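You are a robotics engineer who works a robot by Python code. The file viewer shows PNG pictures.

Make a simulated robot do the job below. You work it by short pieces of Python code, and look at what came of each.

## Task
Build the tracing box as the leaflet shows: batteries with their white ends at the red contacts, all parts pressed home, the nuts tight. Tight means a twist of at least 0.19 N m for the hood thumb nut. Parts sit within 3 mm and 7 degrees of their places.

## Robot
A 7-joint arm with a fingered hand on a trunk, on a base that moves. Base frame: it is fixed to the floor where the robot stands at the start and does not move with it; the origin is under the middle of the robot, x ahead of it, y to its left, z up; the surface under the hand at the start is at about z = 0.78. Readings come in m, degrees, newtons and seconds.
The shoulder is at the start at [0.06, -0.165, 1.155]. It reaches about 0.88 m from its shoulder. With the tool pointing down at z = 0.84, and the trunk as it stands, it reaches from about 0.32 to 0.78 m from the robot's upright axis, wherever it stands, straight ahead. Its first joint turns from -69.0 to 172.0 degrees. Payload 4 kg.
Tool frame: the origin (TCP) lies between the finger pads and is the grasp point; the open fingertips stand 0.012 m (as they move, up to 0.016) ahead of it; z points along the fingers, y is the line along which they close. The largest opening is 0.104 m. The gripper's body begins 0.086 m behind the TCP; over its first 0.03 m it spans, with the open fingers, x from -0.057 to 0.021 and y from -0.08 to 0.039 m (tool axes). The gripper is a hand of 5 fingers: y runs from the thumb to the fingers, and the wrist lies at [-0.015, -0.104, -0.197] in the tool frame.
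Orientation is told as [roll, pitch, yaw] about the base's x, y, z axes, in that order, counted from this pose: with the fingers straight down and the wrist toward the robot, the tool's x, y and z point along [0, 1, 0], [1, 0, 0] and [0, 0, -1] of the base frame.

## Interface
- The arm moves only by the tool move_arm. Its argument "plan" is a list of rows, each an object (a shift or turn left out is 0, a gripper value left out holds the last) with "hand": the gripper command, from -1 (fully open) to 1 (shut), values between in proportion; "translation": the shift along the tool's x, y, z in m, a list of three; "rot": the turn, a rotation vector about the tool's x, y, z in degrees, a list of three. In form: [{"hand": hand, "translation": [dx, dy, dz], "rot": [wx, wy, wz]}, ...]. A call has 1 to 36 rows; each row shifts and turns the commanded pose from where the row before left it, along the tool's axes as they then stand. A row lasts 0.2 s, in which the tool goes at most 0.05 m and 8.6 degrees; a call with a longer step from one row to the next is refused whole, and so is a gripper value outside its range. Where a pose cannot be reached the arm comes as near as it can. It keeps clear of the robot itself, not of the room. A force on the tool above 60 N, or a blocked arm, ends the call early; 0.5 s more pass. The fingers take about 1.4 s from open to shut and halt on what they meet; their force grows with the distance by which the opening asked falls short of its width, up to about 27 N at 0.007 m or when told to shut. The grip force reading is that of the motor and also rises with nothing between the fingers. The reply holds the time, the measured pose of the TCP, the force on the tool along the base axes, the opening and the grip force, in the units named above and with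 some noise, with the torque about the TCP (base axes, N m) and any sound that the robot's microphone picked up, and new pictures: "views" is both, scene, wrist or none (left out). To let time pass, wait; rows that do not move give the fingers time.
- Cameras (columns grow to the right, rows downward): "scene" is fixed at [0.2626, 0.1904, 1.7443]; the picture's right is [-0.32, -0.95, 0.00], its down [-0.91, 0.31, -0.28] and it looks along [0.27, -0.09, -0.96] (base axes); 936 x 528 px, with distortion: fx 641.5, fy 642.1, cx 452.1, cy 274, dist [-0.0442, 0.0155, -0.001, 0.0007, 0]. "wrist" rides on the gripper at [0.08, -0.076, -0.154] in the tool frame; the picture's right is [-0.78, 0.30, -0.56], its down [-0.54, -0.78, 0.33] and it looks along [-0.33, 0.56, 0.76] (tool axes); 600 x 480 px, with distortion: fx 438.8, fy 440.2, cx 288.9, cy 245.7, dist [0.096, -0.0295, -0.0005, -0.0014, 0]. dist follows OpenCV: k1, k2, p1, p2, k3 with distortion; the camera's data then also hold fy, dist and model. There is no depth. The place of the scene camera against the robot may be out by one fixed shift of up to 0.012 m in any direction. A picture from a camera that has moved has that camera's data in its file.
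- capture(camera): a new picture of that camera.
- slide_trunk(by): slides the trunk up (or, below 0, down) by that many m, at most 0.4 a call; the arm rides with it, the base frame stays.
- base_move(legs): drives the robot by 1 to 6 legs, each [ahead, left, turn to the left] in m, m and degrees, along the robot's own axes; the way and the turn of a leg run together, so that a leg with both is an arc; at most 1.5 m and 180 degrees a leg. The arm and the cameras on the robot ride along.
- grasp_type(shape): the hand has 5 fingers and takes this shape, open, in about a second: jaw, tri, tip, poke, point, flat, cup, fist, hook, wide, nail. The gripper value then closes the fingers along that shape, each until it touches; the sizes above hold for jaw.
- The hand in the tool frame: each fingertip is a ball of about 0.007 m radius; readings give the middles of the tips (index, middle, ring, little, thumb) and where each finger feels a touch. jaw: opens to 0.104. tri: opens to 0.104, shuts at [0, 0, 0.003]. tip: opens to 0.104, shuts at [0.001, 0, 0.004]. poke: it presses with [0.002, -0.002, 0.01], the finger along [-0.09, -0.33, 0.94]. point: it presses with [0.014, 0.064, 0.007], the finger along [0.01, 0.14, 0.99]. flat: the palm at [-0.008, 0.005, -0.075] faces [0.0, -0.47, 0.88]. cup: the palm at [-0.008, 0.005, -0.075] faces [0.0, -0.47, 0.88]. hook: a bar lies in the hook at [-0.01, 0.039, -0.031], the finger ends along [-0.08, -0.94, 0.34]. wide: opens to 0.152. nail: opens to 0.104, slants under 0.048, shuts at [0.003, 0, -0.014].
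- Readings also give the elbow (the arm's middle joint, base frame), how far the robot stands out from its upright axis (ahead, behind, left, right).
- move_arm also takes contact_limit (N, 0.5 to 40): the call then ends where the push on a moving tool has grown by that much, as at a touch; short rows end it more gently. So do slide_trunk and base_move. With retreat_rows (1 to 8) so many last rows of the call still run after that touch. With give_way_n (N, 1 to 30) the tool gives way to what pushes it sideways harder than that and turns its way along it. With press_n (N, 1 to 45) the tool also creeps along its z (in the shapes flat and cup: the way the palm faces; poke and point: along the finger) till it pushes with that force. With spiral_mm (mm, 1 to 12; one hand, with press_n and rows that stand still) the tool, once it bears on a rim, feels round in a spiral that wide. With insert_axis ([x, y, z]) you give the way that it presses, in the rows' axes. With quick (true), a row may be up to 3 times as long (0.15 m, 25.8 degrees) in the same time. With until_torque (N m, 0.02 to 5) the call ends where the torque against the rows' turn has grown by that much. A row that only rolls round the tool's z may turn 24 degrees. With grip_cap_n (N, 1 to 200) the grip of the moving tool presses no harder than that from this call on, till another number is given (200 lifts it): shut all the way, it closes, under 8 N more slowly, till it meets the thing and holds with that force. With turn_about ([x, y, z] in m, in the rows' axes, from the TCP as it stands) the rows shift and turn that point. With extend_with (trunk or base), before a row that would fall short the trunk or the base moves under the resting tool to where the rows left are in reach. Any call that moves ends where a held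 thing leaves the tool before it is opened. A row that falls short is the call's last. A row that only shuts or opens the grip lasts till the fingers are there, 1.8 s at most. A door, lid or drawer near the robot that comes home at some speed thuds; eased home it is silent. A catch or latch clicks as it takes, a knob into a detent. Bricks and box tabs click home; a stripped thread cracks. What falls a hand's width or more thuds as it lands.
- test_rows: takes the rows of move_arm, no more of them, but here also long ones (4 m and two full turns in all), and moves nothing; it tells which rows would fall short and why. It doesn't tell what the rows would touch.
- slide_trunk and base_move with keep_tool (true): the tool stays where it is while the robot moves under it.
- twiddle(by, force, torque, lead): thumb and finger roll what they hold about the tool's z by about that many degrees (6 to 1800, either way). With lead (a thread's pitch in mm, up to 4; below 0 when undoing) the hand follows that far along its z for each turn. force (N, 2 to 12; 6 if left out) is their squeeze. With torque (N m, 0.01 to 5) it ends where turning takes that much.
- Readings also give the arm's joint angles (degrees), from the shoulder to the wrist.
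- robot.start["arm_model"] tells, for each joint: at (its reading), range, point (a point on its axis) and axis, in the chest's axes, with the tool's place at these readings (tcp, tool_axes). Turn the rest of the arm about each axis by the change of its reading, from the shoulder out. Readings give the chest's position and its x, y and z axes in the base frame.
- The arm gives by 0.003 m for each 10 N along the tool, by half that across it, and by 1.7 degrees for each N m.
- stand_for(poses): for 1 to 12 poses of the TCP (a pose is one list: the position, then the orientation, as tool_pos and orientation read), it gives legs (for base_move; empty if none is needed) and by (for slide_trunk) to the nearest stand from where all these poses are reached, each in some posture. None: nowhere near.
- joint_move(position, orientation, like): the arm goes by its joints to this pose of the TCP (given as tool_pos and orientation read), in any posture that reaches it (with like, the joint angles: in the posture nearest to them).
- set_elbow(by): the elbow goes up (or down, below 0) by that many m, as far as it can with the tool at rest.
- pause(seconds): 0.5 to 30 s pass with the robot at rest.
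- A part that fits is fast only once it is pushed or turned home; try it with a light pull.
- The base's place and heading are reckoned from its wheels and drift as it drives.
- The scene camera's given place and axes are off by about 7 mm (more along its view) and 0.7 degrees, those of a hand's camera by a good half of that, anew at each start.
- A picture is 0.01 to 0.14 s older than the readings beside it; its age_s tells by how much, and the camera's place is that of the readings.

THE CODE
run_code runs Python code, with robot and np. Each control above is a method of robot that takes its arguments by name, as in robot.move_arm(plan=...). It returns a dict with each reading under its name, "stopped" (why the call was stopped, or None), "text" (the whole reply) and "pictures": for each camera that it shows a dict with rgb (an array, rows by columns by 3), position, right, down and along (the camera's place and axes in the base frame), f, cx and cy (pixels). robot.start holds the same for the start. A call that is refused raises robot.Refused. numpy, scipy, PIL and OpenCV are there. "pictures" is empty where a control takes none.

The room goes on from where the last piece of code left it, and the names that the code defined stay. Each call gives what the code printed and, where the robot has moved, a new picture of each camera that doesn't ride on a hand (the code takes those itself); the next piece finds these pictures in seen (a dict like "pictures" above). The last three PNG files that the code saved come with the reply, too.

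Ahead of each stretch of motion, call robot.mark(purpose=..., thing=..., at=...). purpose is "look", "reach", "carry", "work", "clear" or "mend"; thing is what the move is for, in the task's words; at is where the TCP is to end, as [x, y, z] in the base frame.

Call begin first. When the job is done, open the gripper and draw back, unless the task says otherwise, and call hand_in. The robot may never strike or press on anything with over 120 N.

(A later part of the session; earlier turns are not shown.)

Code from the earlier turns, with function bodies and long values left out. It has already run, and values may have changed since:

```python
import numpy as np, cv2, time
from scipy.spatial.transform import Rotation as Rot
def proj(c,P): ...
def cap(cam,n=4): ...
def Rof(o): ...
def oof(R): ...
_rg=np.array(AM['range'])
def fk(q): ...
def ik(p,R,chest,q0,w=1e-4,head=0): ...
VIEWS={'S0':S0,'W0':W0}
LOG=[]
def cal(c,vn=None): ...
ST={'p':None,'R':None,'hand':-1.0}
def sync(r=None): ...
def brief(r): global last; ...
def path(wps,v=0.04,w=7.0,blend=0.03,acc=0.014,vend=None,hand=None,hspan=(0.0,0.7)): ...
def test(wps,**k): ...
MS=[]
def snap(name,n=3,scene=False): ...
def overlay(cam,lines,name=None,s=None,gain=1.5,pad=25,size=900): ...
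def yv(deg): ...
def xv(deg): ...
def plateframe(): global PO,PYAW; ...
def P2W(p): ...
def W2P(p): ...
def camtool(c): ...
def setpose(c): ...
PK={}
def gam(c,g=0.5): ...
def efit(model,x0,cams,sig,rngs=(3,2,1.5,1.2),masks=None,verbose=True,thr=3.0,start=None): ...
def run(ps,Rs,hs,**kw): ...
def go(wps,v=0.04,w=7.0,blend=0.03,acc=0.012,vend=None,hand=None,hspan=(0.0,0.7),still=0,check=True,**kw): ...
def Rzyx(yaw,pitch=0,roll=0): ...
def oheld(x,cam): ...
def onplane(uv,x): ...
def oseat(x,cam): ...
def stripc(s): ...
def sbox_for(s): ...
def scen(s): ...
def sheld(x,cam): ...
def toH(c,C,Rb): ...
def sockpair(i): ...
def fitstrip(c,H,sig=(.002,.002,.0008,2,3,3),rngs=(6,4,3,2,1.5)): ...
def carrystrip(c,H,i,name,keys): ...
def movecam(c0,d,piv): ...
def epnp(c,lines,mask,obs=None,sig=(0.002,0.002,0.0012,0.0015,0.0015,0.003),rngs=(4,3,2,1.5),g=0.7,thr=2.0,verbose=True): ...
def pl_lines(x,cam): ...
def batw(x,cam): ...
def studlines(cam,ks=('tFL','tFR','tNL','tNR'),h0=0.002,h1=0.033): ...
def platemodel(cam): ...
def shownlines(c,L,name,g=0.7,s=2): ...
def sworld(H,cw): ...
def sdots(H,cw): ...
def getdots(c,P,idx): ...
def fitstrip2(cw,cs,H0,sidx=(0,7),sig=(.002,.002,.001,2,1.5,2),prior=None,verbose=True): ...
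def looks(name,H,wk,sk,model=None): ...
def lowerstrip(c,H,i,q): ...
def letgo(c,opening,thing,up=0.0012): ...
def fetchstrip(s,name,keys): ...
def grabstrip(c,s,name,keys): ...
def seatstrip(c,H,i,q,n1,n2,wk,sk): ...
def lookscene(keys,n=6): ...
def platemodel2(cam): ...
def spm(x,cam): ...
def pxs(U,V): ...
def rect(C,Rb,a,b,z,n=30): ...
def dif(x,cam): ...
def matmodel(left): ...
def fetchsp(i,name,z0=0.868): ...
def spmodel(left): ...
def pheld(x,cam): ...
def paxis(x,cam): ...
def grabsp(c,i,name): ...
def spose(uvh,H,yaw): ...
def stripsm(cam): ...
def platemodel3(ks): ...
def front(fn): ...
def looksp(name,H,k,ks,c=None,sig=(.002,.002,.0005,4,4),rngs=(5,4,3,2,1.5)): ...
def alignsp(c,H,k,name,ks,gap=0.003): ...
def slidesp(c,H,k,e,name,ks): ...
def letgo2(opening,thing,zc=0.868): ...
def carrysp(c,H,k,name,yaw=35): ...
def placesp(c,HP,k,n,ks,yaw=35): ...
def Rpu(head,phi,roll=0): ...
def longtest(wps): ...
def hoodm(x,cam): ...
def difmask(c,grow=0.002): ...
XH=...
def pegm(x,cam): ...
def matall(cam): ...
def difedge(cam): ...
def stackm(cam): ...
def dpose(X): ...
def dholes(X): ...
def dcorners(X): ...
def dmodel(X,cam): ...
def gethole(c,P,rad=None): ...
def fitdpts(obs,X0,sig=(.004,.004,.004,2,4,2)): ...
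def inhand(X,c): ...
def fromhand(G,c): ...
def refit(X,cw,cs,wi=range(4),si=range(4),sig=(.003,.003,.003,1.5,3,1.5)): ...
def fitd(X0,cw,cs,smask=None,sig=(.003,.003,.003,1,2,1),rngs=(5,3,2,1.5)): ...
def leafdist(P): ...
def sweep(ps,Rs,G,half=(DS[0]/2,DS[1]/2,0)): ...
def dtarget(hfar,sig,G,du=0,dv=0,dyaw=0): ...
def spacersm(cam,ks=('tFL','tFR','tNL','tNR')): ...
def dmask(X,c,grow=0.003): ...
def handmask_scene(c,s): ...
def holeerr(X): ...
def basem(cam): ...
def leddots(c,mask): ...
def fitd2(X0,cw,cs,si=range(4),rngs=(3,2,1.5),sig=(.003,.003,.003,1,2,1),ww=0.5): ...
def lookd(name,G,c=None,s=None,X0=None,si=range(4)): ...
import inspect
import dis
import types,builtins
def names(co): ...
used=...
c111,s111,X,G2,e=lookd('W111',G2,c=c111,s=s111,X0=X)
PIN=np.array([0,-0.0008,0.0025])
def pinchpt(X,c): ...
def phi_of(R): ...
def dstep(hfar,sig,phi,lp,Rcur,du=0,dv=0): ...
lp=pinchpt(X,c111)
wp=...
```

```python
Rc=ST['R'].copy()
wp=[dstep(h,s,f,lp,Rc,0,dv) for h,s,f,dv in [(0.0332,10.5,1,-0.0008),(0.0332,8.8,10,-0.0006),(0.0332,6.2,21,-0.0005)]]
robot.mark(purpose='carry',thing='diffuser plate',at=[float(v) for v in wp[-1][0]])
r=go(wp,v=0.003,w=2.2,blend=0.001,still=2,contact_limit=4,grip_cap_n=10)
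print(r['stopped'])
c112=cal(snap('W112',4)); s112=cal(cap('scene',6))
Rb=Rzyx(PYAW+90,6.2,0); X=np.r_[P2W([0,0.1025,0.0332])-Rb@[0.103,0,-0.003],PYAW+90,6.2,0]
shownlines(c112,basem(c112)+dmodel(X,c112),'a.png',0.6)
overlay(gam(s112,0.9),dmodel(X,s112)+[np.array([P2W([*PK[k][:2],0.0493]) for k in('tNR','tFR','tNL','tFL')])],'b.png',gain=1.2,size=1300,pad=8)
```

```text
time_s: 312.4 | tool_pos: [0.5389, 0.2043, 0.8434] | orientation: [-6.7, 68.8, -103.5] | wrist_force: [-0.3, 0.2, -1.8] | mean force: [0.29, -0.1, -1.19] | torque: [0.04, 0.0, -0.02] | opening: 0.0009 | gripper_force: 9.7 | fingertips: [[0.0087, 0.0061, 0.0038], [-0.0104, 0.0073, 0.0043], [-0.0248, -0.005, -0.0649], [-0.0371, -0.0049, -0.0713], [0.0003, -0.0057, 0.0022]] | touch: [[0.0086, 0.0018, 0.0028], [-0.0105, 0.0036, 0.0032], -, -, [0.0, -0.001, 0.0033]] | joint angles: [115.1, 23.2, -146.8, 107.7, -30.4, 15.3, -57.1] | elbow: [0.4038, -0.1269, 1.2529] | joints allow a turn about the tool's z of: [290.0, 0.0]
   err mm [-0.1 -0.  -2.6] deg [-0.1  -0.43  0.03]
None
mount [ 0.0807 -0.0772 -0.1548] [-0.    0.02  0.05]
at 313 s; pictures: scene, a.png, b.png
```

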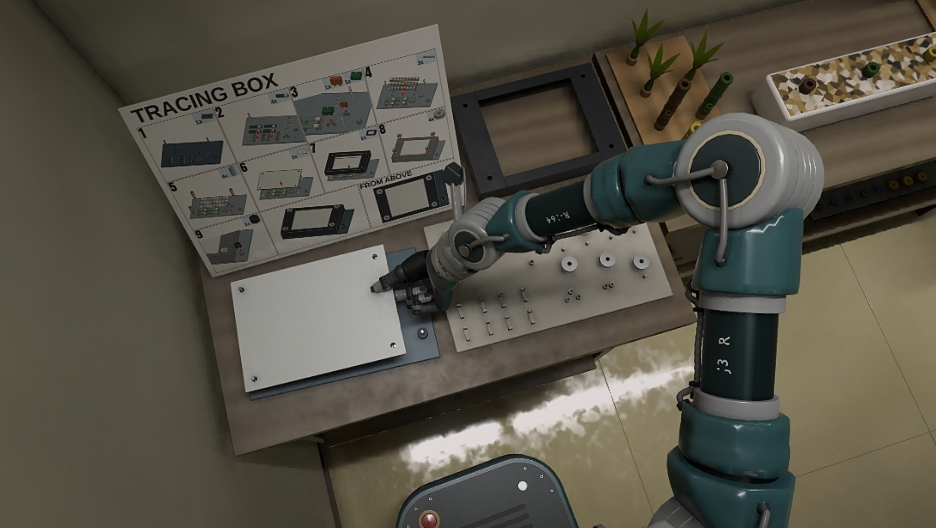

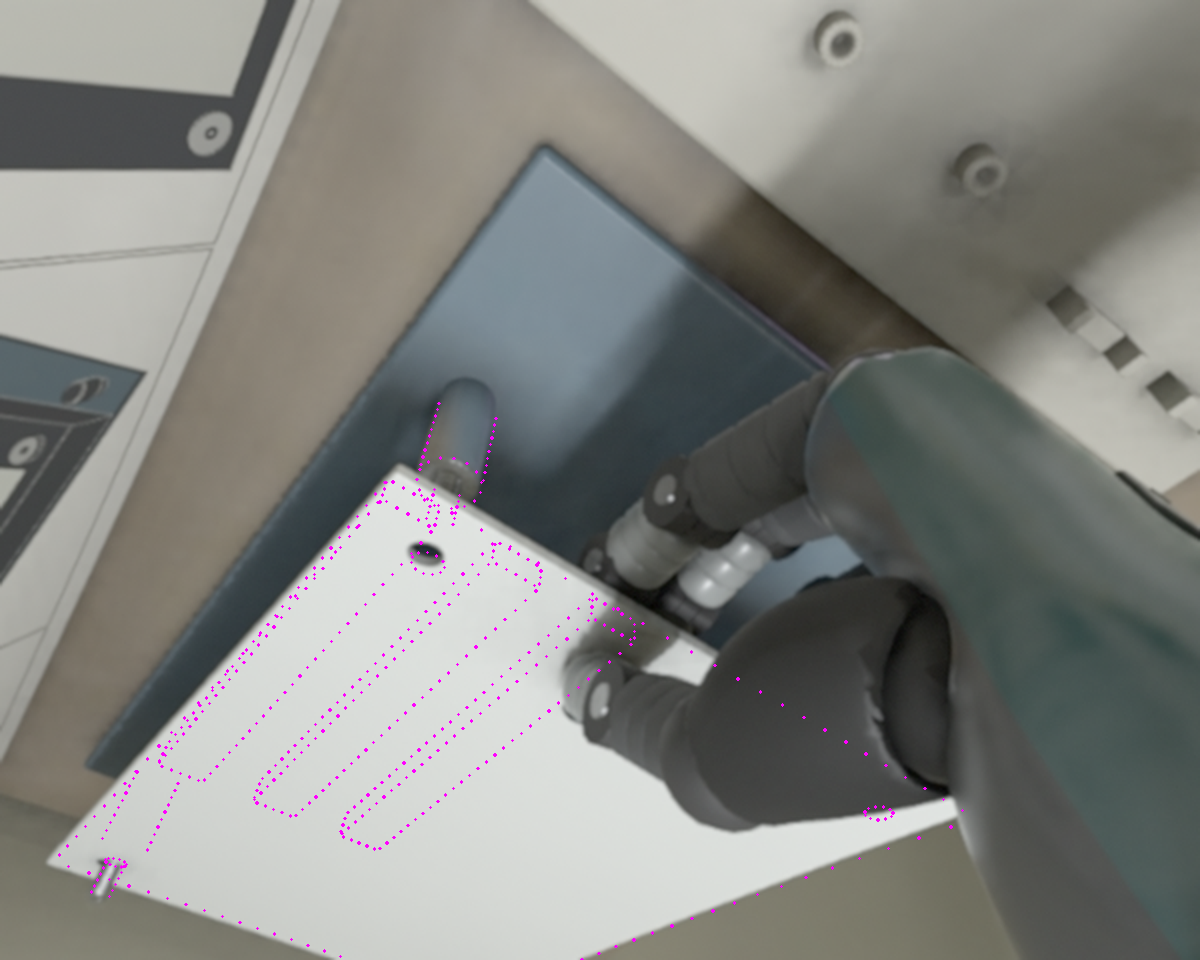

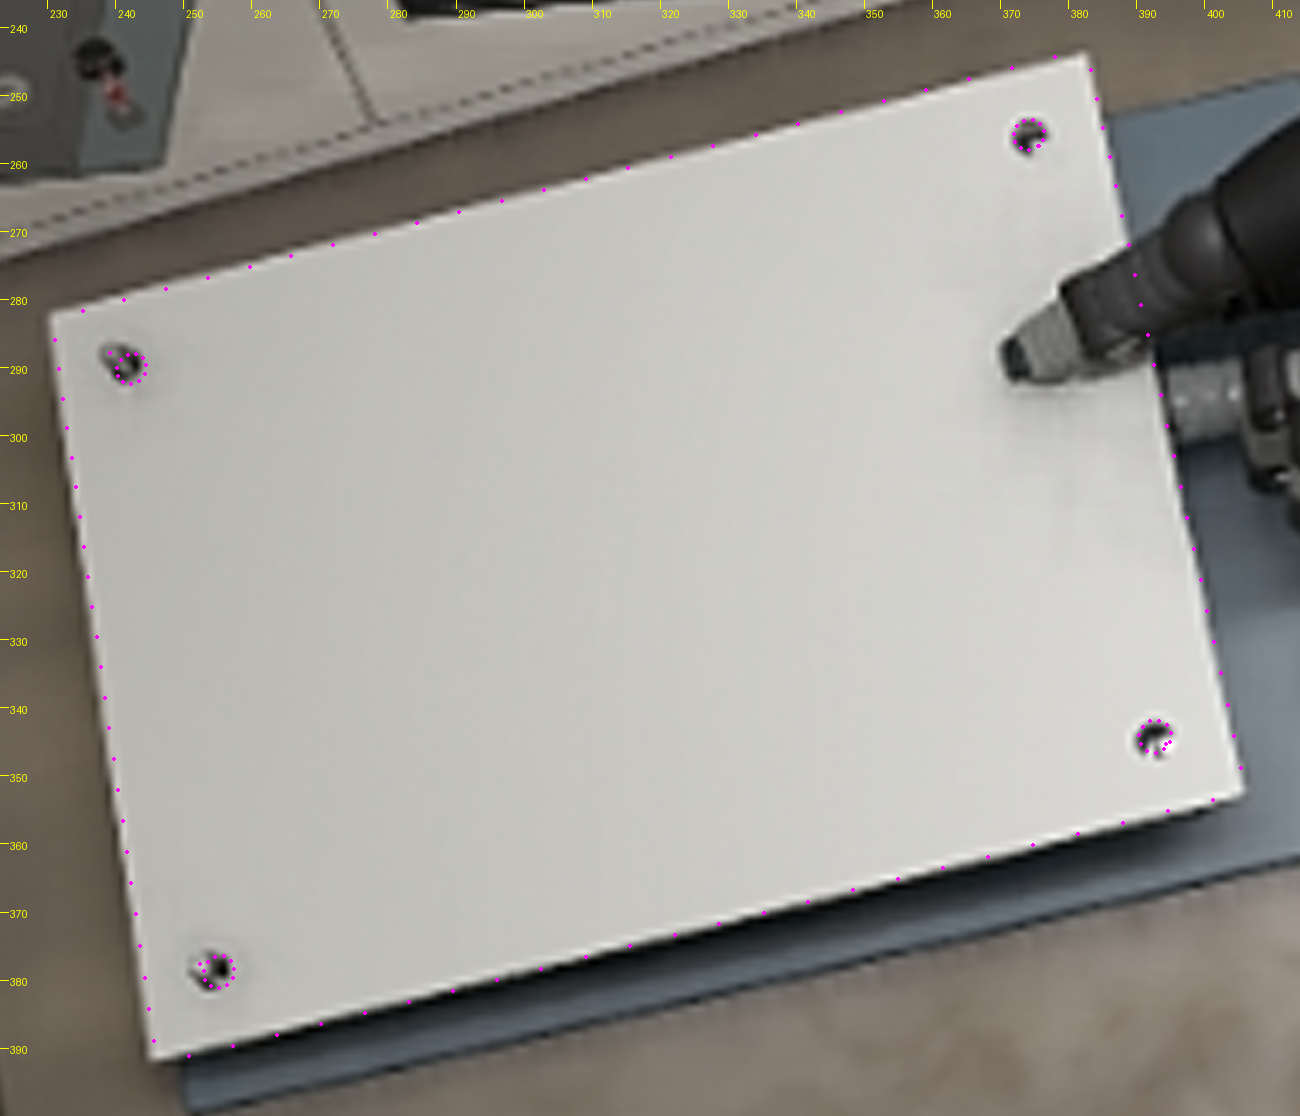

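```python
c112,s112,X,G2,e=lookd('W112',G2,c=c112,s=s112,X0=X,si=[])
print(pinchpt(X,c112).round(4))
```

```text
efit n [84, 124] med px 0.36 [ 0.5333  0.3069  0.8358 83.4964  5.3578  0.4314]
tool [0.5394 0.2026 0.8465] reading [0.5389, 0.2043, 0.8434]
fit w 0.43 s 0.15 holes []
TCP in plate frame mm [-102.8  -19.1    0.6] from edge 16.4 tool z in plate: yaw 0.05, down 15.88; roll -2.33
hole underside - stud top (NR,FR,NL,FL) mm [[0.0, 1.4, 4.8], [-0.3, 0.7, 4.4], [0.4, 0.1, -13.8], [0.5, -0.6, -14.3]] yaw -0.15 slope 5.20 roll 0.18
[-0.1002 -0.0191  0.0007]
at 313 s; pictures: a.png, b.png
```

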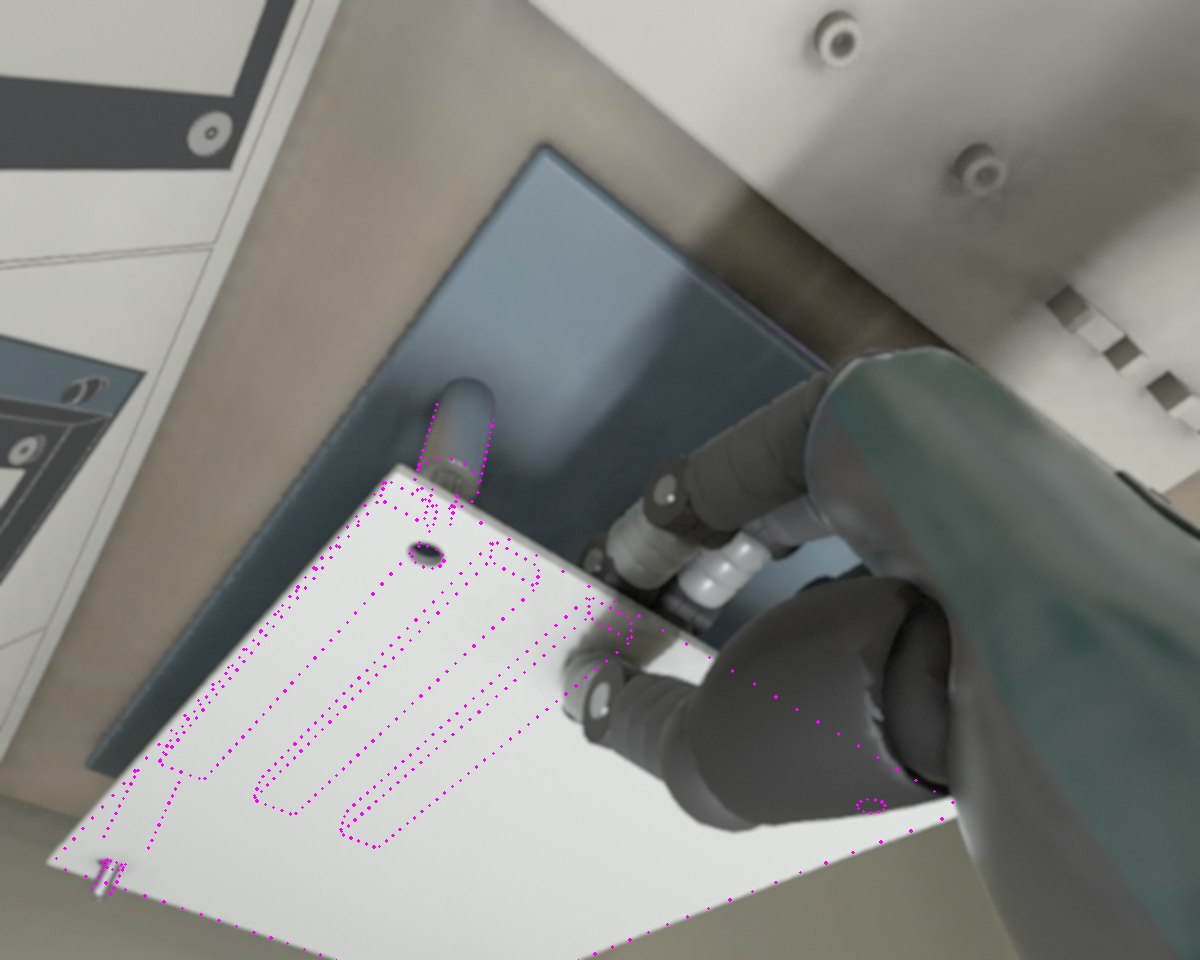

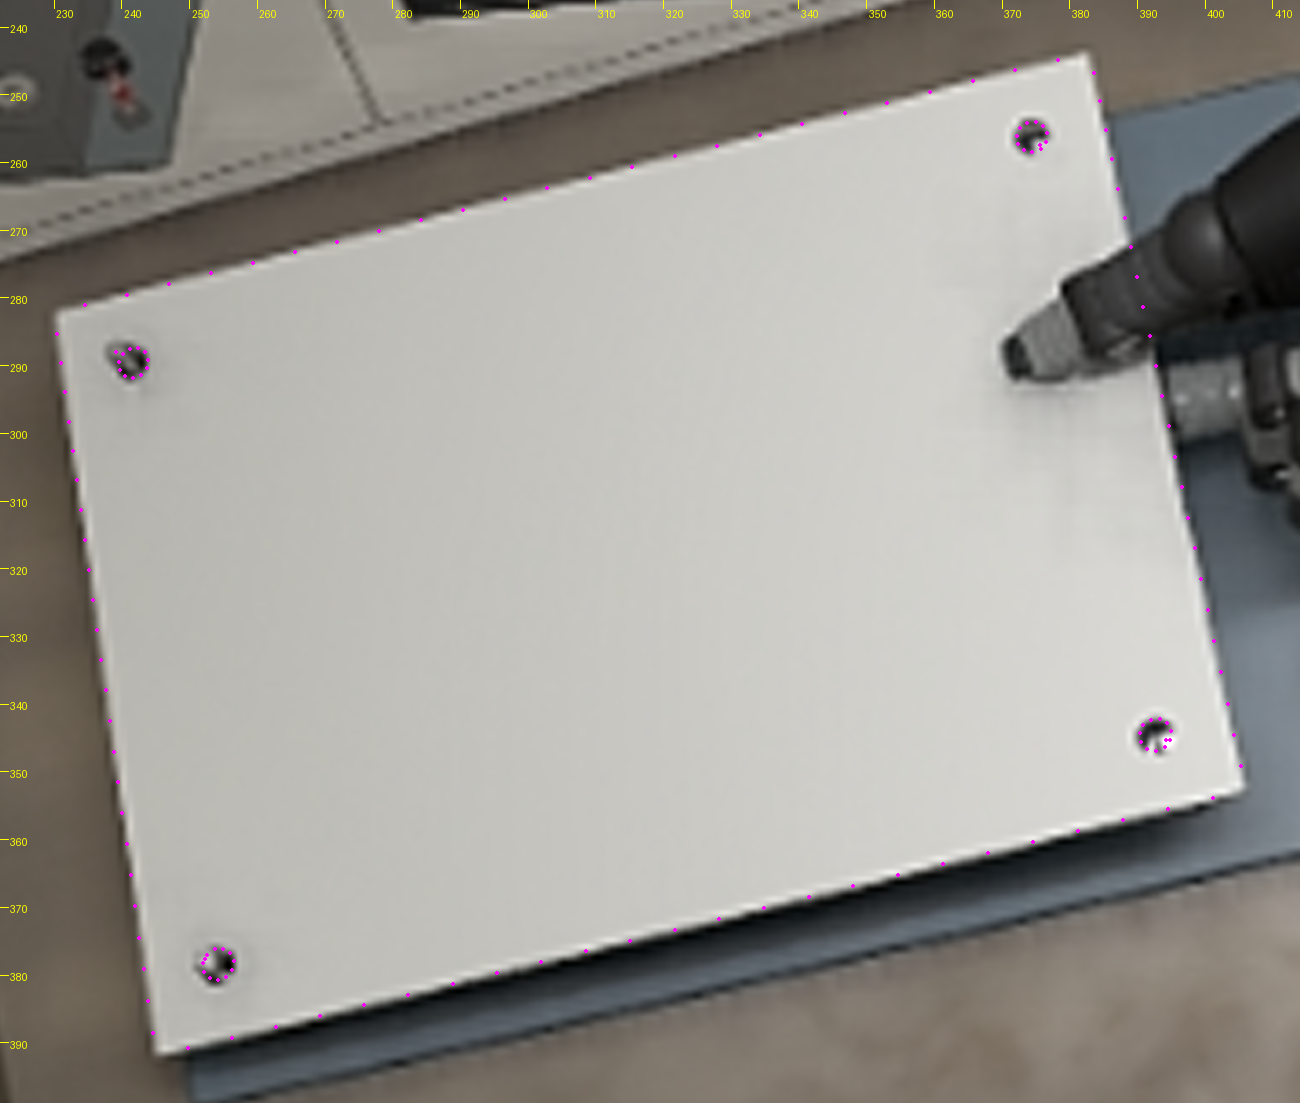

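```python
sync(); pa=ST['p'].copy(); Rc=ST['R'].copy(); U=Rzyx(PYAW,0,0)
offs=[(0,-0.4,-1.5),(0.1,-0.8,-3.5),(0.1,-0.9,-5.5),(0.1,-0.9,-7.5),(0.1,-1.0,-10),(0.1,-1.1,-13),(0.1,-1.1,-16),(0.1,-1.1,-18.5),(0.1,-1.1,-20),(0.1,-1.1,-20),(0.1,-1.1,-20)]
ps=[pa+U@np.array(o)*0.001 for o in offs]
robot.mark(purpose='carry',thing='diffuser plate',at=[float(v) for v in ps[-1]])
r=run(ps,[Rc]*len(ps),[None]*len(ps),contact_limit=2.5)
print(r['stopped'])
c113=cal(snap('W113',4)); s113=cal(cap('scene',6))
sg=np.degrees((last['tool_pos'][2]-0.8225)/0.206)
Rb=Rzyx(PYAW+90,sg,0); X=np.r_[P2W([0,0.103,0.0335])-Rb@[0.103,0,-0.003],PYAW+90,sg,0]
c113,s113,X,G2,e=lookd('W113',G2,c=c113,s=s113,X0=X,si=[])
```

```text
time_s: 315.4 | tool_pos: [0.5399, 0.2022, 0.8253] | orientation: [-6.7, 68.9, -103.5] | wrist_force: [0.5, 0.3, 0.5] | mean force: [-0.31, 0.56, -0.4] | torque: [0.0, -0.02, 0.02] | opening: 0.0028 | gripper_force: 10.6 | fingertips: [[0.0078, 0.006, 0.0027], [-0.0104, 0.0073, 0.0043], [-0.0248, -0.005, -0.0649], [-0.0371, -0.0049, -0.0713], [0.0002, -0.0069, 0.0018]] | touch: [[0.0081, 0.002, 0.0009], [-0.0097, 0.0018, 0.0016], -, -, [-0.0004, -0.0021, 0.0038]] | joint angles: [111.9, 23.2, -146.8, 106.2, -31.2, 14.0, -58.1] | elbow: [0.4105, -0.125, 1.2372] | joints allow a turn about the tool's z of: [300.0, 0.0]
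   err mm [ 1.  -1.   1.9] deg [ 0.1  -0.02 -0.  ]
None
mount [ 0.0792 -0.0753 -0.1532] [ 0.04  0.09 -0.09]
efit n [66, 120] med px 0.16 [ 5.32200e-01  3.05100e-01  8.25600e-01  8.37092e+01 -5.35000e-02
  2.07500e-01]
tool [0.5393 0.2026 0.8244] reading [0.5399, 0.2022, 0.8253]
fit w 0.38 s 0.14 holes []
TCP in plate frame mm [-101.2  -18.    -0.9] from edge 18.1 tool z in plate: yaw 0.06, down 21.02; roll -2.30
hole underside - stud top (NR,FR,NL,FL) mm [[1.0, -0.2, -15.9], [0.7, -0.5, -16.2], [0.8, -0.6, -15.8], [0.9, -0.9, -16.1]] yaw 0.01 slope -0.03 roll 0.10
at 315 s; pictures: scene, a.png, b.png
```

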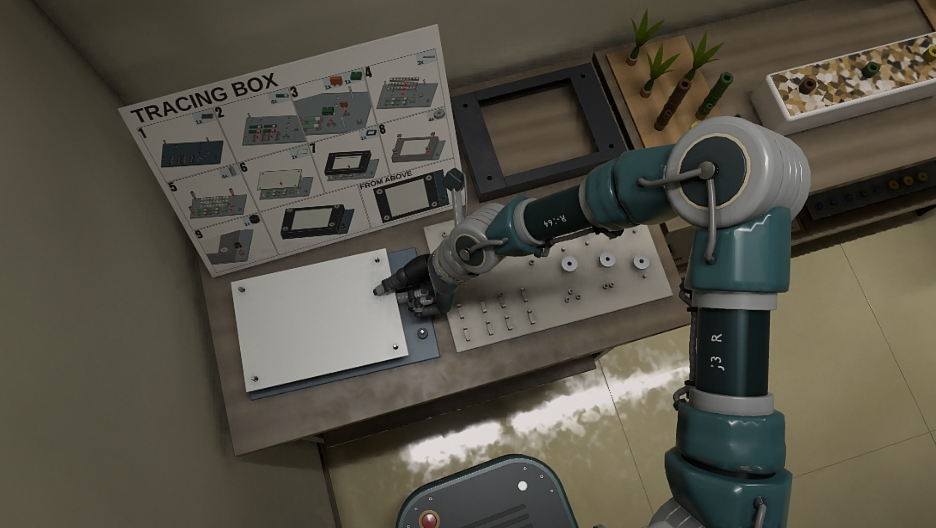

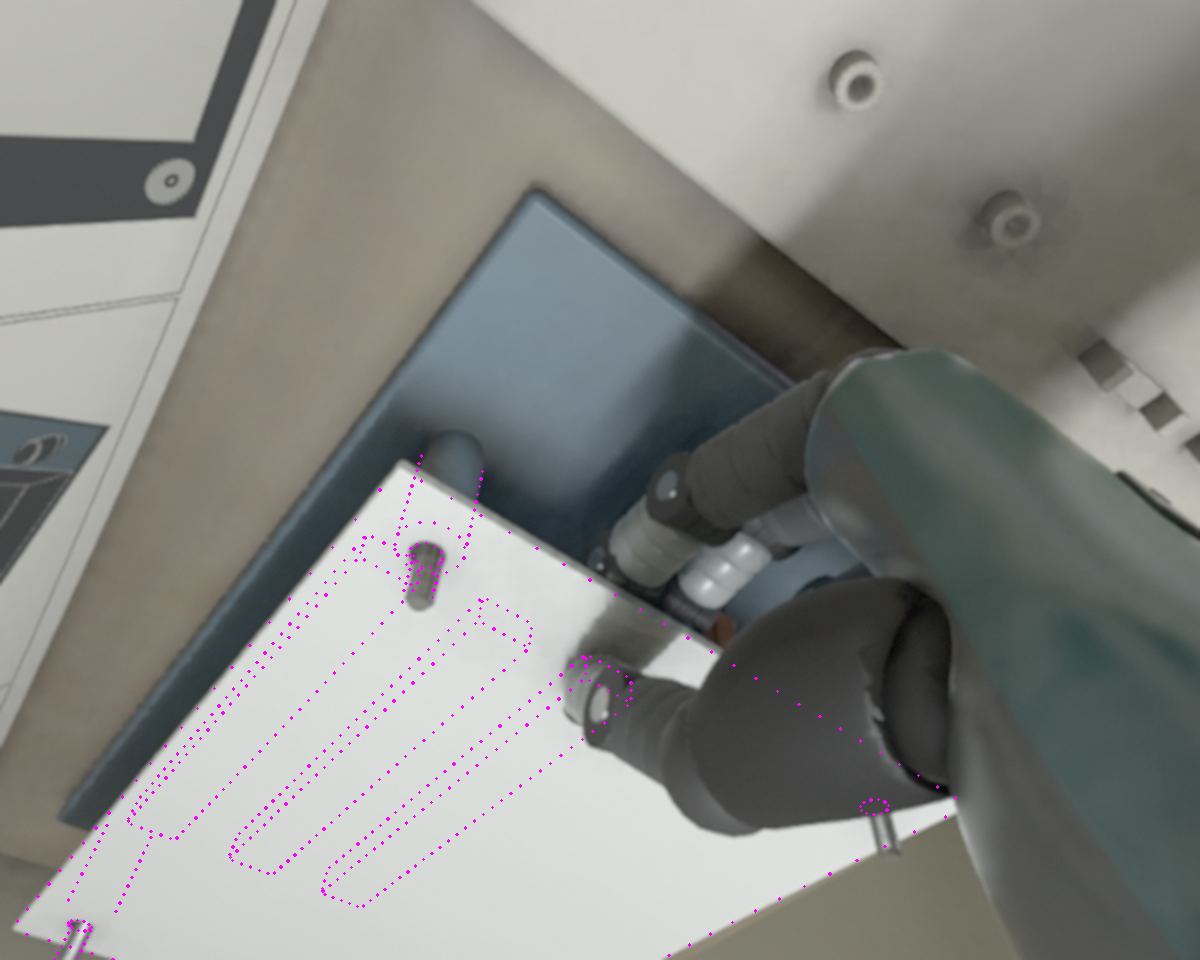

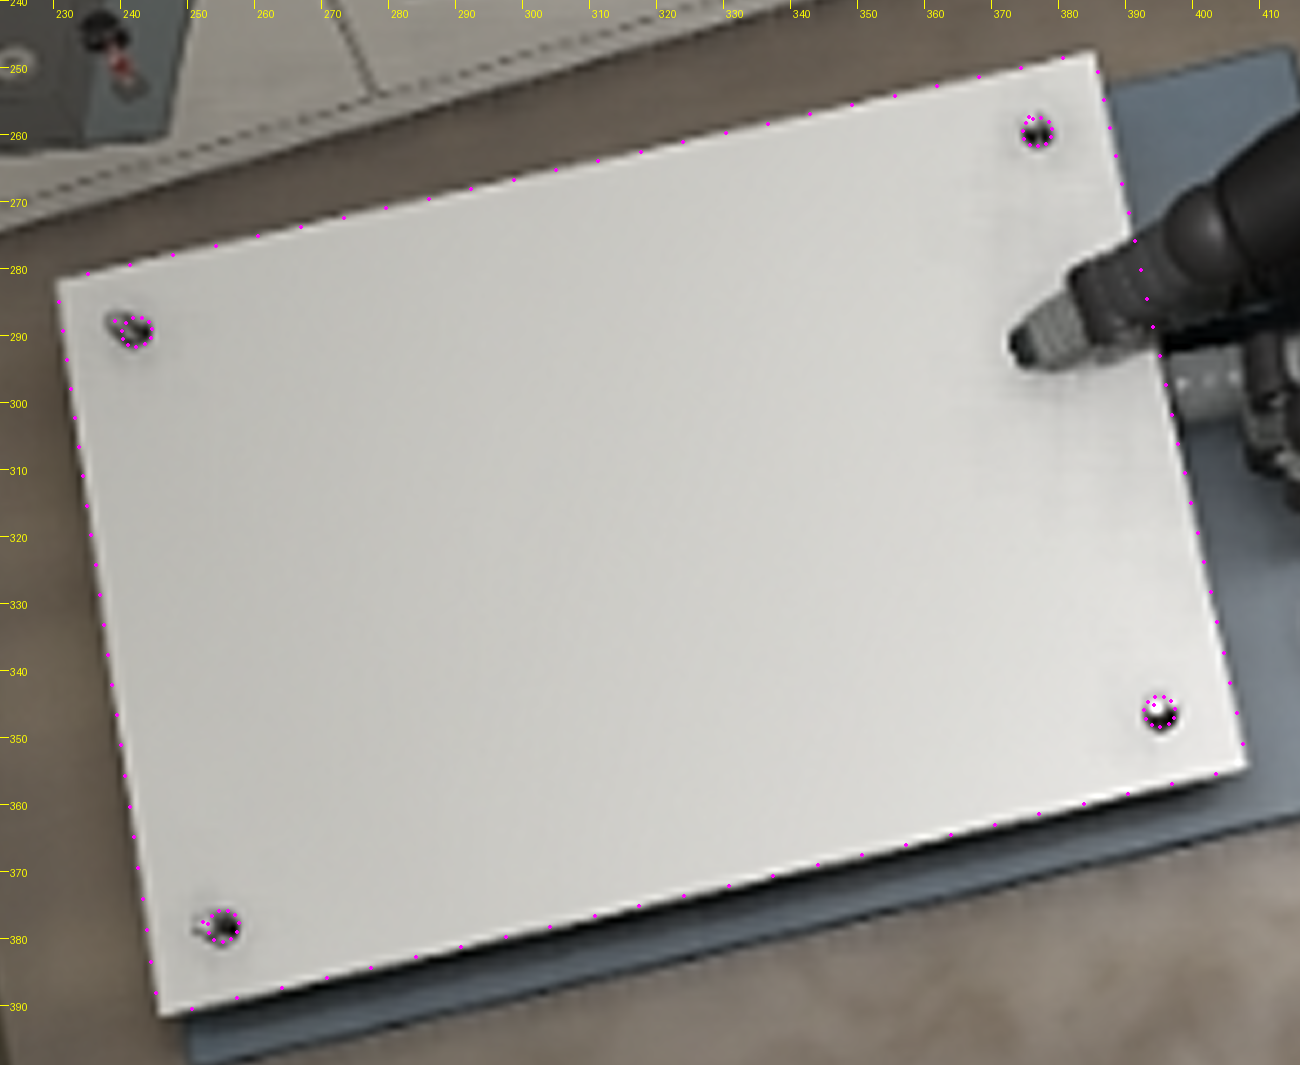

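```python
XDF=X.copy()
print(XH)
print([ (np.array([W2P(p) for p in l]).min(0)*1000).round(0).tolist() for l in stripsm(c113)][:6])
print(list(VIEWS.keys()))
```

```text
[ 0.72326752 -0.12057343  0.81961708 -3.52707207  0.18019419  0.24887871]
[[60.0, -75.0, 8.0], [60.0, -75.0, 16.0], [60.0, 75.0, 16.0], [58.0, -73.0, 16.0], [74.0, -73.0, 8.0], [74.0, -73.0, 16.0]]
['S0', 'W0', 'S1', 'W1', 'W2', 'S2', 'W3', 'S3', 'W4', 'S4', 'W5', 'W6', 'W7', 'W8', 'W9', 'W10', 'W11', 'W12', 'W13', 'W14', 'S14', 'W15', 'W16', 'W17', 'W18', 'W19', 'W20', 'W21', 'W22', 'W23', 'W24', 'W25', 'W26', 'W27', 'W28', 'W29', 'W30', 'W31', 'W32', 'W33', 'W34', 'W35', 'W36', 'W36b', 'W37', 'W38', 'W38b', 'W39', 'W40', 'W41', 'W41b', 'W42', 'W43', 'W43b', 'W44', 'W45', 'W46', 'W47', 'W48', 'W49', 'W50', 'W51', 'W52', 'W53', 'W54', 'W55', 'W56', 'W57', 'W58', 'W59', 'W60', 'W61', 'W62', 'W62b', 'W63', 'W64', 'W65', 'W66', 'W67', 'W68', 'W69', 'W69b', 'W70', 'W71', 'W72', 'W73', 'W74', 'W75', 'W75b', 'W76', 'W77', 'W78', 'W80', 'W81', 'W81b', 'W82', 'W83', 'W84', 'W85', 'W86', 'W87', 'W88', 'W89', 'W89b', 'W90', 'W91', 'W92', 'W93', 'W94', 'W95', 'W95b', 'W96', 'W96a', 'W96b', 'W97', 'W98', 'W98b', 'W99', 'W99a', 'W99b', 'W100', 'W101', 'W101b', 'W102', 'W102a', 'W102b', 'W103', 'W104', 'W105', 'W106', 'W107', 'W108', 'W109', 'W110', 'W111', 'W112', 'W113']
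at 315 s; pictures: none, as the robot has not moved
```

```python
def hwin(x,w=(0.135,0.160),dz=0): return rect(np.array(x[:3]),Rzyx(x[3]),w[0],w[1],dz,n=20)
sc=[]
for k in VIEWS:
    if k[0]!='W': continue
    c=cal(VIEWS[k]); P=np.concatenate(hwin(XH)); uv=proj(c,P); dep=(P-c['position'])@np.array(c['along'])
    ok=(dep>0.05)&(uv[:,0]>0)&(uv[:,0]<600)&(uv[:,1]>0)&(uv[:,1]<480)&((P-c['position'])@np.array(c['along'])/np.linalg.norm(P-c['position'],axis=1)>0.72)
    if ok.mean()>0.4: sc.append((k,ok.mean().round(2),dep.mean().round(2),np.round(c['position'],2).tolist()))
print(sc)
```

```text
[('W0', np.float64(1.0), np.float64(0.65), [0.26, 0.26, 1.17]), ('W1', np.float64(1.0), np.float64(0.67), [0.31, 0.42, 1.17]), ('W2', np.float64(0.69), np.float64(0.53), [0.36, 0.34, 1.05]), ('W3', np.float64(1.0), np.float64(0.43), [0.36, 0.18, 0.99]), ('W4', np.float64(0.68), np.float64(0.41), [0.36, 0.18, 0.96]), ('W5', np.float64(0.81), np.float64(0.42), [0.37, 0.19, 0.97]), ('W6', np.float64(0.76), np.float64(0.42), [0.37, 0.19, 0.97]), ('W14', np.float64(1.0), np.float64(0.41), [0.36, 0.12, 0.99]), ('W15', np.float64(0.92), np.float64(0.39), [0.36, 0.12, 0.97]), ('W16', np.float64(1.0), np.float64(0.42), [0.36, 0.12, 1.0]), ('W17', np.float64(0.9), np.float64(0.39), [0.36, 0.12, 0.97]), ('W35', np.float64(1.0), np.float64(0.41), [0.4, 0.18, 0.98]), ('W36', np.float64(0.69), np.float64(0.39), [0.4, 0.18, 0.97]), ('W36b', np.float64(0.69), np.float64(0.39), [0.4, 0.18, 0.97]), ('W40', np.float64(1.0), np.float64(0.39), [0.4, 0.12, 0.99]), ('W41', np.float64(1.0), np.float64(0.37), [0.4, 0.11, 0.96]), ('W41b', np.float64(1.0), np.float64(0.37), [0.4, 0.11, 0.96]), ('W43', np.float64(0.41), np.float64(0.53), [0.37, 0.41, 0.96]), ('W45', np.float64(0.65), np.float64(0.37), [0.36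, 0.03, 0.99]), ('W46', np.float64(0.6), np.float64(0.35), [0.37, 0.03, 0.97]), ('W47', np.float64(0.6), np.float64(0.35), [0.37, 0.03, 0.97]), ('W54', np.float64(0.5), np.float64(0.35), [0.37, -0.03, 0.99]), ('W57', np.float64(0.42), np.float64(0.44), [0.44, 0.31, 0.98]), ('W58', np.float64(0.54), np.float64(0.45), [0.43, 0.31, 0.97]), ('W59', np.float64(0.52), np.float64(0.45), [0.43, 0.31, 0.96]), ('W60', np.float64(0.48), np.float64(0.45), [0.43, 0.31, 0.95]), ('W61', np.float64(1.0), np.float64(0.33), [0.52, 0.12, 0.99]), ('W62', np.float64(1.0), np.float64(0.31), [0.52, 0.12, 0.96]), ('W62b', np.float64(1.0), np.float64(0.31), [0.52, 0.12, 0.96]), ('W68', np.float64(1.0), np.float64(0.35), [0.48, 0.12, 0.98]), ('W69', np.float64(1.0), np.float64(0.34), [0.48, 0.13, 0.96]), ('W69b', np.float64(1.0), np.float64(0.34), [0.48, 0.13, 0.96]), ('W74', np.float64(1.0), np.float64(0.38), [0.44, 0.13, 0.98]), ('W75', np.float64(1.0), np.float64(0.36), [0.44, 0.13, 0.96]), ('W75b', np.float64(1.0), np.float64(0.36), [0.44, 0.13, 0.96]), ('W88', np.float64(0.64), np.float64(0.28), [0.46, -0.13, 1.0]), ('W89', np.float64(0.64), np.float64(0.26), [0.47, -0.14, 0.98]), ('W89b', np.float64(0.64), np.float64(0.26), [0.46, -0.14, 0.97]), ('W94', np.float64(1.0), np.float64(0.3), [0.46, -0.18, 1.0]), ('W95', np.float64(1.0), np.float64(0.28), [0.46, -0.18, 0.98]), ('W95b', np.float64(1.0), np.float64(0.28), [0.46, -0.18, 0.98]), ('W97', np.float64(1.0), np.float64(0.32), [0.45, -0.21, 1.0]), ('W98', np.float64(1.0), np.float64(0.3), [0.46, -0.22, 0.98]), ('W98b', np.float64(1.0), np.float64(0.3), [0.46, -0.22, 0.98]), ('W100', np.float64(1.0), np.float64(0.33), [0.45, -0.25, 1.0]), ('W101', np.float64(1.0), np.float64(0.32), [0.45, -0.26, 0.98]), ('W101b', np.float64(1.0), np.float64(0.32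), [0.45, -0.25, 0.98]), ('W103', np.float64(0.51), np.float64(0.28), [0.49, -0.22, 1.01]), ('W104', np.float64(0.55), np.float64(0.24), [0.53, -0.22, 0.99]), ('W105', np.float64(0.54), np.float64(0.24), [0.53, -0.22, 0.98]), ('W106', np.float64(1.0), np.float64(0.29), [0.47, -0.21, 0.96]), ('W107', np.float64(1.0), np.float64(0.34), [0.42, -0.21, 0.95])]
at 315 s; pictures: none, as the robot has not moved
```

```python
for k,n in (('W95','a.png'),('W62','b.png')):
    c=cal(VIEWS[k]); overlay(gam(c,0.55),hoodm(XH,c)+hwin(XH),n,gain=1.2,size=1300,pad=10)
overlay(gam(s113,0.55),hoodm(XH,s113)+hwin(XH),'c.png',gain=1.2,size=1200,pad=10)
```

```text
at 315 s; pictures: a.png, b.png, c.png
```

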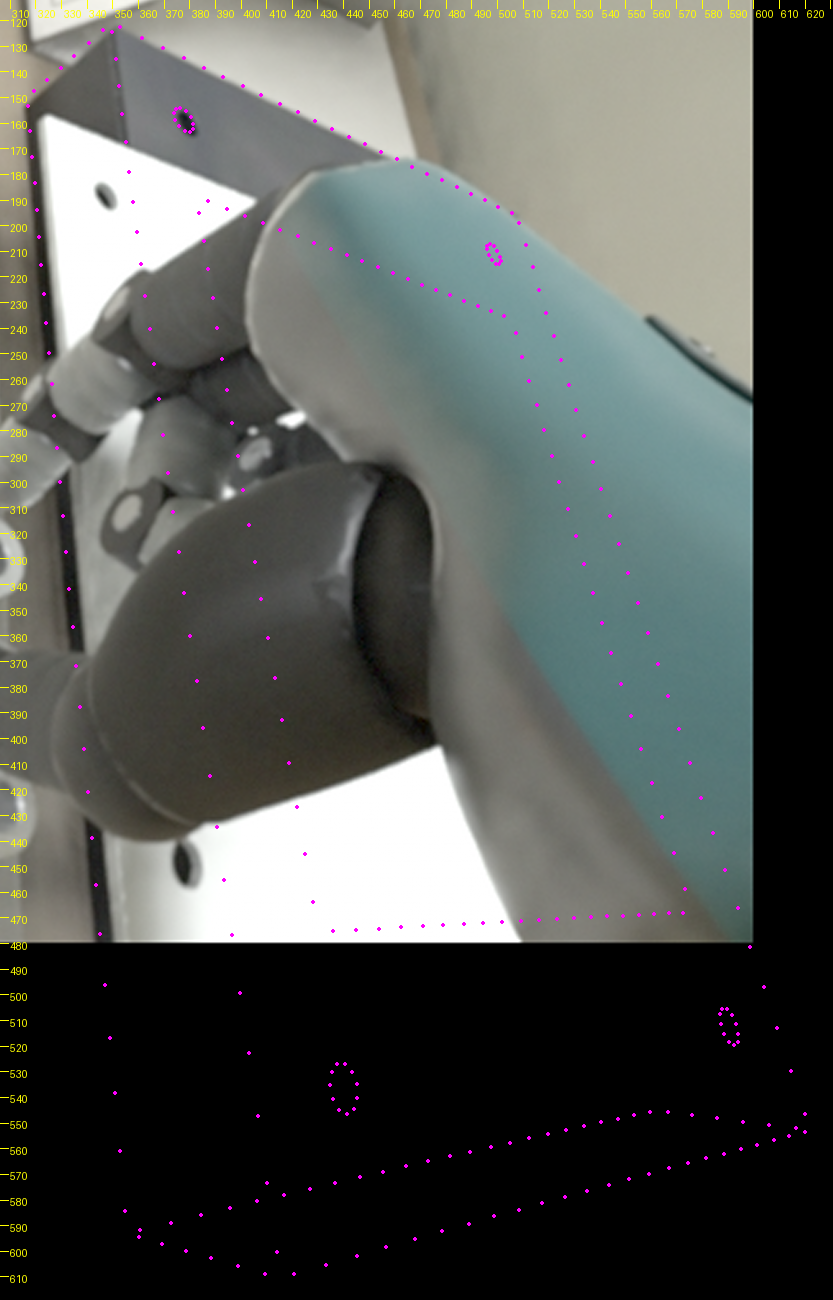

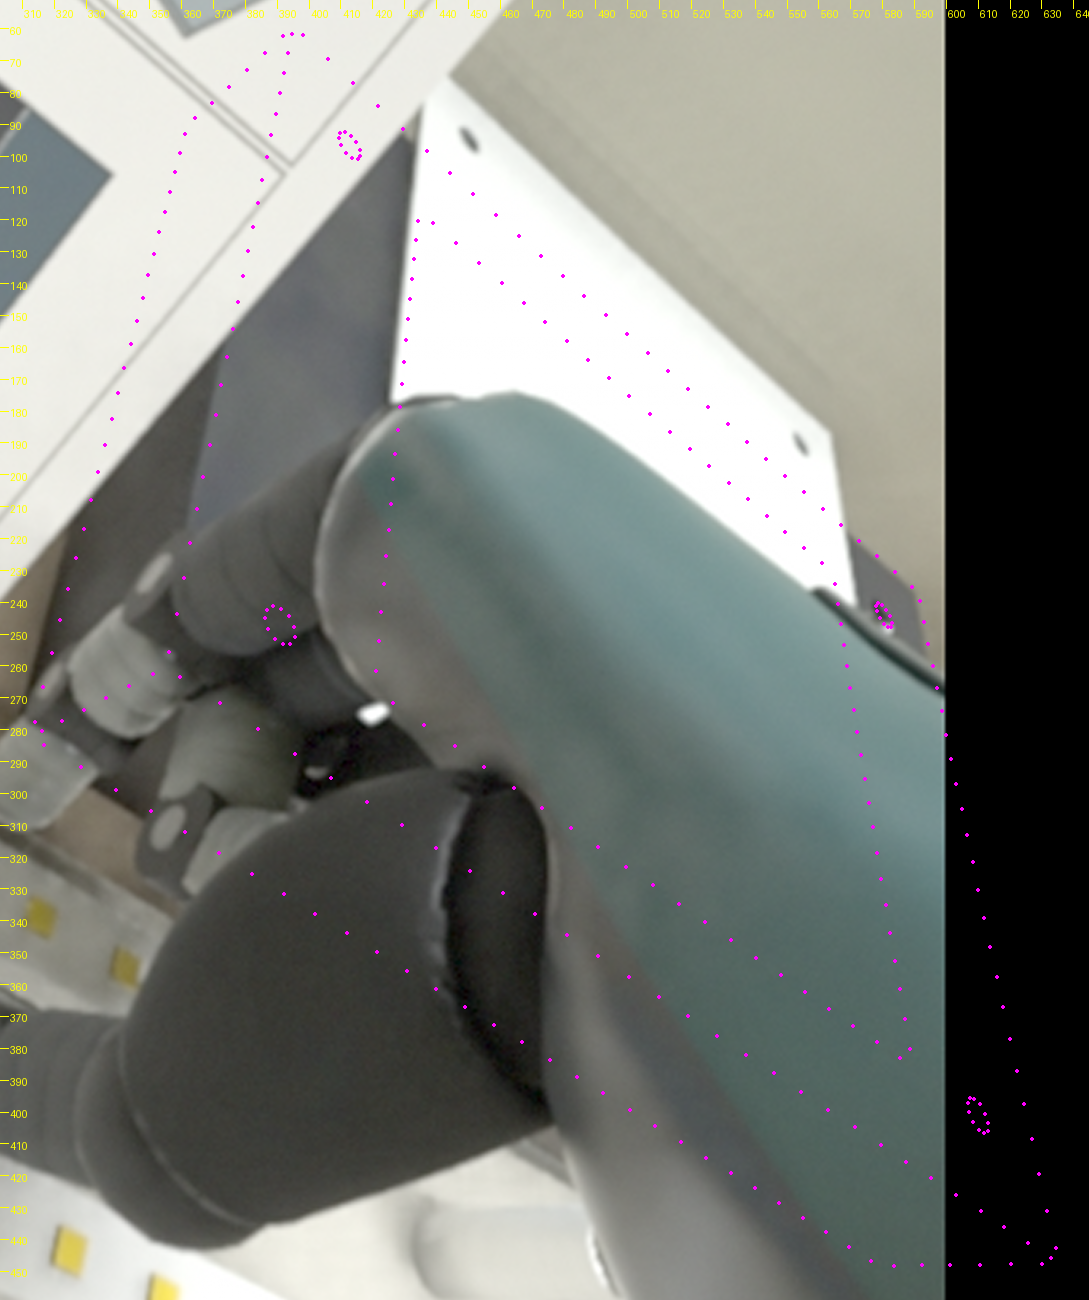

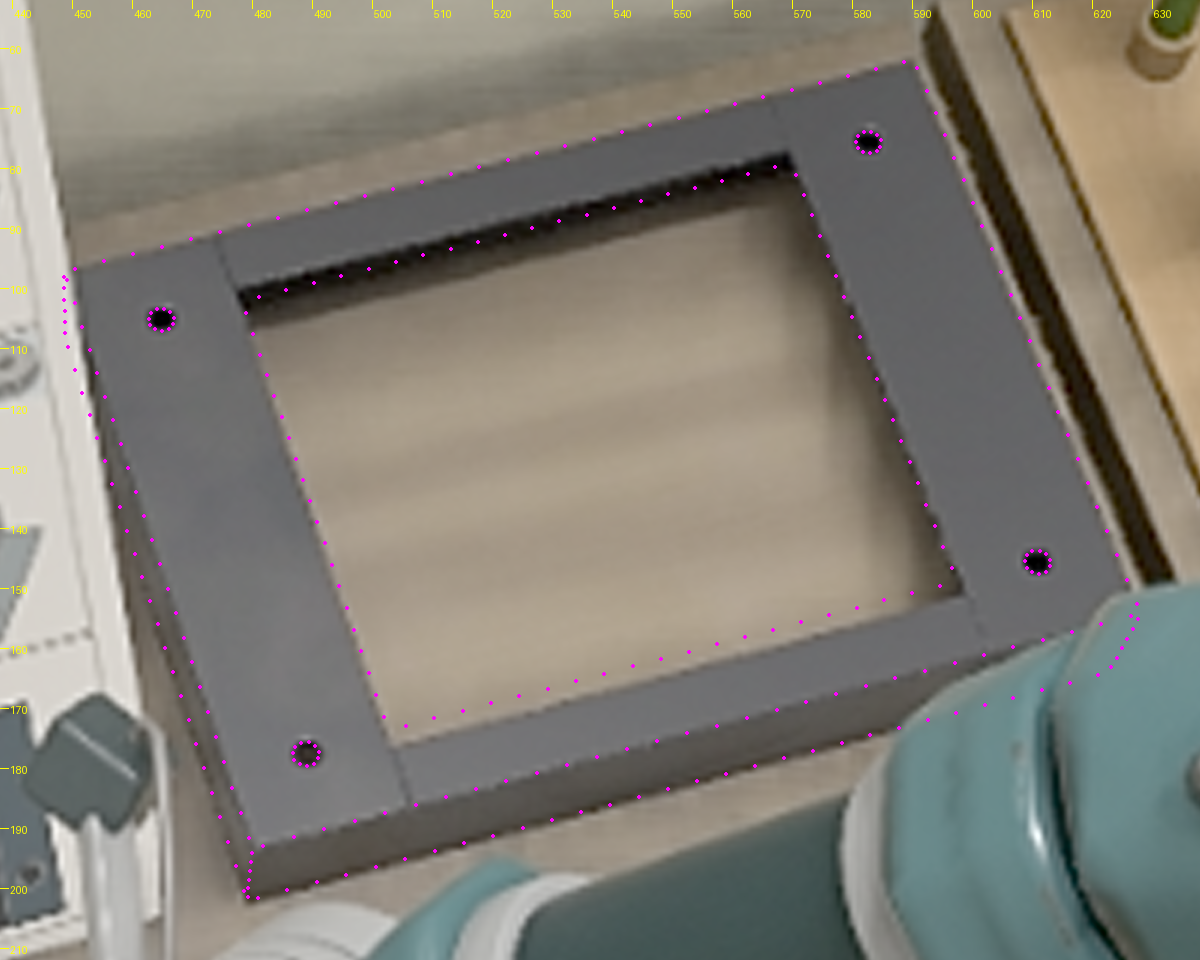

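```python
def hwinm(x,cam): 
    C=np.array(XH[:3])+Rzyx(XH[3])@[x[2],x[3],0]; return rect(C,Rzyx(XH[3]),x[0],x[1],0,n=20)
sg_=gam(s113,0.6)
w=efit(hwinm,[0.144,0.160,0,0],[sg_],[0.003]*4,rngs=(1.8,1.5,1.2),thr=2)
print(w)
print(np.round(_rg,0))
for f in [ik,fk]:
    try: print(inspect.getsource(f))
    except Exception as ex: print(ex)
print(last['chest position'],last['joint angles'])
overlay(gam(s113,0.45),hwinm(w,s113)[:1],'c.png',gain=1.4,size=1200,pad=22)
```

```text
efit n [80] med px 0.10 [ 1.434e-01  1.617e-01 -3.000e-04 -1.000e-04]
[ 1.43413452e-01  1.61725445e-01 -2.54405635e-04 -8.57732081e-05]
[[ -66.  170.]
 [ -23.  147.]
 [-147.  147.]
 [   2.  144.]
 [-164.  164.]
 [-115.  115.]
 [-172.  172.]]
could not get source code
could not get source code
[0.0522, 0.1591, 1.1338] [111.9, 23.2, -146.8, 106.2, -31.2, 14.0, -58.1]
at 315 s; pictures: c.png
```

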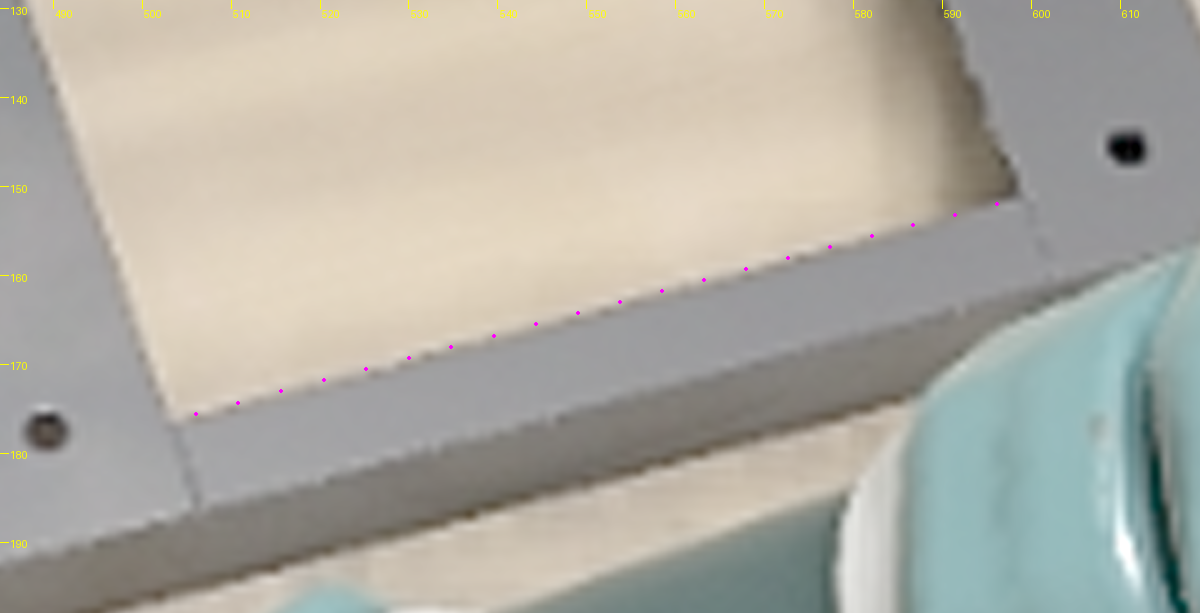

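```python
HW=(0.1434,0.1617)
def hull(p,R,op=0.05):
    P=[[x,y,z] for x in(-0.058,0.024) for y,z in((-0.068,-0.129),(0.045,-0.129),(0.05,-0.05),(-0.055,-0.06))]+[[x,s*(op/2+0.014),0.011] for x in(-0.018,0.018) for s in(1,-1)]
    P+=[np.array([0.08,-0.076,-0.154])+0.028*d for d in np.r_[np.eye(3),-np.eye(3)]]+[np.array([-0.015,-0.104,-0.197])+0.055*d for d in np.r_[np.eye(3),-np.eye(3)]]
    return p+np.array(P,float)@R.T
setpose(c113); pa=ST['p'].copy(); Ra=ST['R'].copy()
RAIL=np.array(XH[:3])+Rzyx(XH[3])@[-(XH[4]+HW[0])/4,0,0]; print(RAIL)
Rg=Rof([0,-10,XH[3]])
from scipy.spatial.transform import Slerp
sl=Slerp([0,1],Rot.from_matrix([Ra,Rg]))
vv=yv(PYAW)
wps=[(pa-vv*0.030,Ra),(pa-vv*0.05+[0,0,0.04],sl(0.08).as_matrix()),(np.array([0.575,0.02,0.905]),sl(0.6).as_matrix()),(RAIL+[-0.008,0.0,0.045],Rg)]
print(longtest(wps))
ps,Rs,hs=path(wps)[:3]
print(len(ps)); 
for p,R in zip(ps,Rs):
    H_=hull(p,R,0.03); print(p.round(3),round(leafdist(H_).min(),3),round(H_[:,2].min(),3))
```

```text
tool in map [0.5393 0.2026 0.8244] [  -6.65   68.86 -103.35]  reading-map mm [ 0.6 -0.4  0.9]
[ 0.6425222  -0.11559654  0.81961708]
every row is in reach
fingertips at the last pose, as now bent (base frame): [[0.641, -0.109, 0.863], [0.641, -0.127, 0.862], [0.617, -0.14, 0.928], [0.614, -0.152, 0.934], [0.627, -0.116, 0.861]]
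20
[0.538 0.187 0.824] 0.088 0.793
[0.535 0.167 0.837] 0.094 0.805
[0.536 0.149 0.861] 0.102 0.83
[0.539 0.137 0.868] 0.1 0.836
[0.543 0.124 0.873] 0.096 0.841
[0.547 0.109 0.878] 0.093 0.845
[0.552 0.094 0.882] 0.09 0.85
[0.557 0.079 0.887] 0.087 0.856
[0.561 0.065 0.891] 0.085 0.861
[0.566 0.05  0.896] 0.085 0.867
[0.57  0.035 0.9  ] 0.085 0.873
[0.576 0.021 0.901] 0.081 0.876
[0.583 0.001 0.899] 0.075 0.876
[ 0.592 -0.018  0.894] 0.072 0.873
[ 0.6   -0.038  0.888] 0.074 0.87
[ 0.609 -0.057  0.882] 0.081 0.867
[ 0.617 -0.077  0.876] 0.093 0.862
[ 0.626 -0.096  0.871] 0.106 0.855
[ 0.632 -0.109  0.867] 0.117 0.851
[ 0.635 -0.116  0.865] 0.121 0.849
at 315 s; pictures: scene
```

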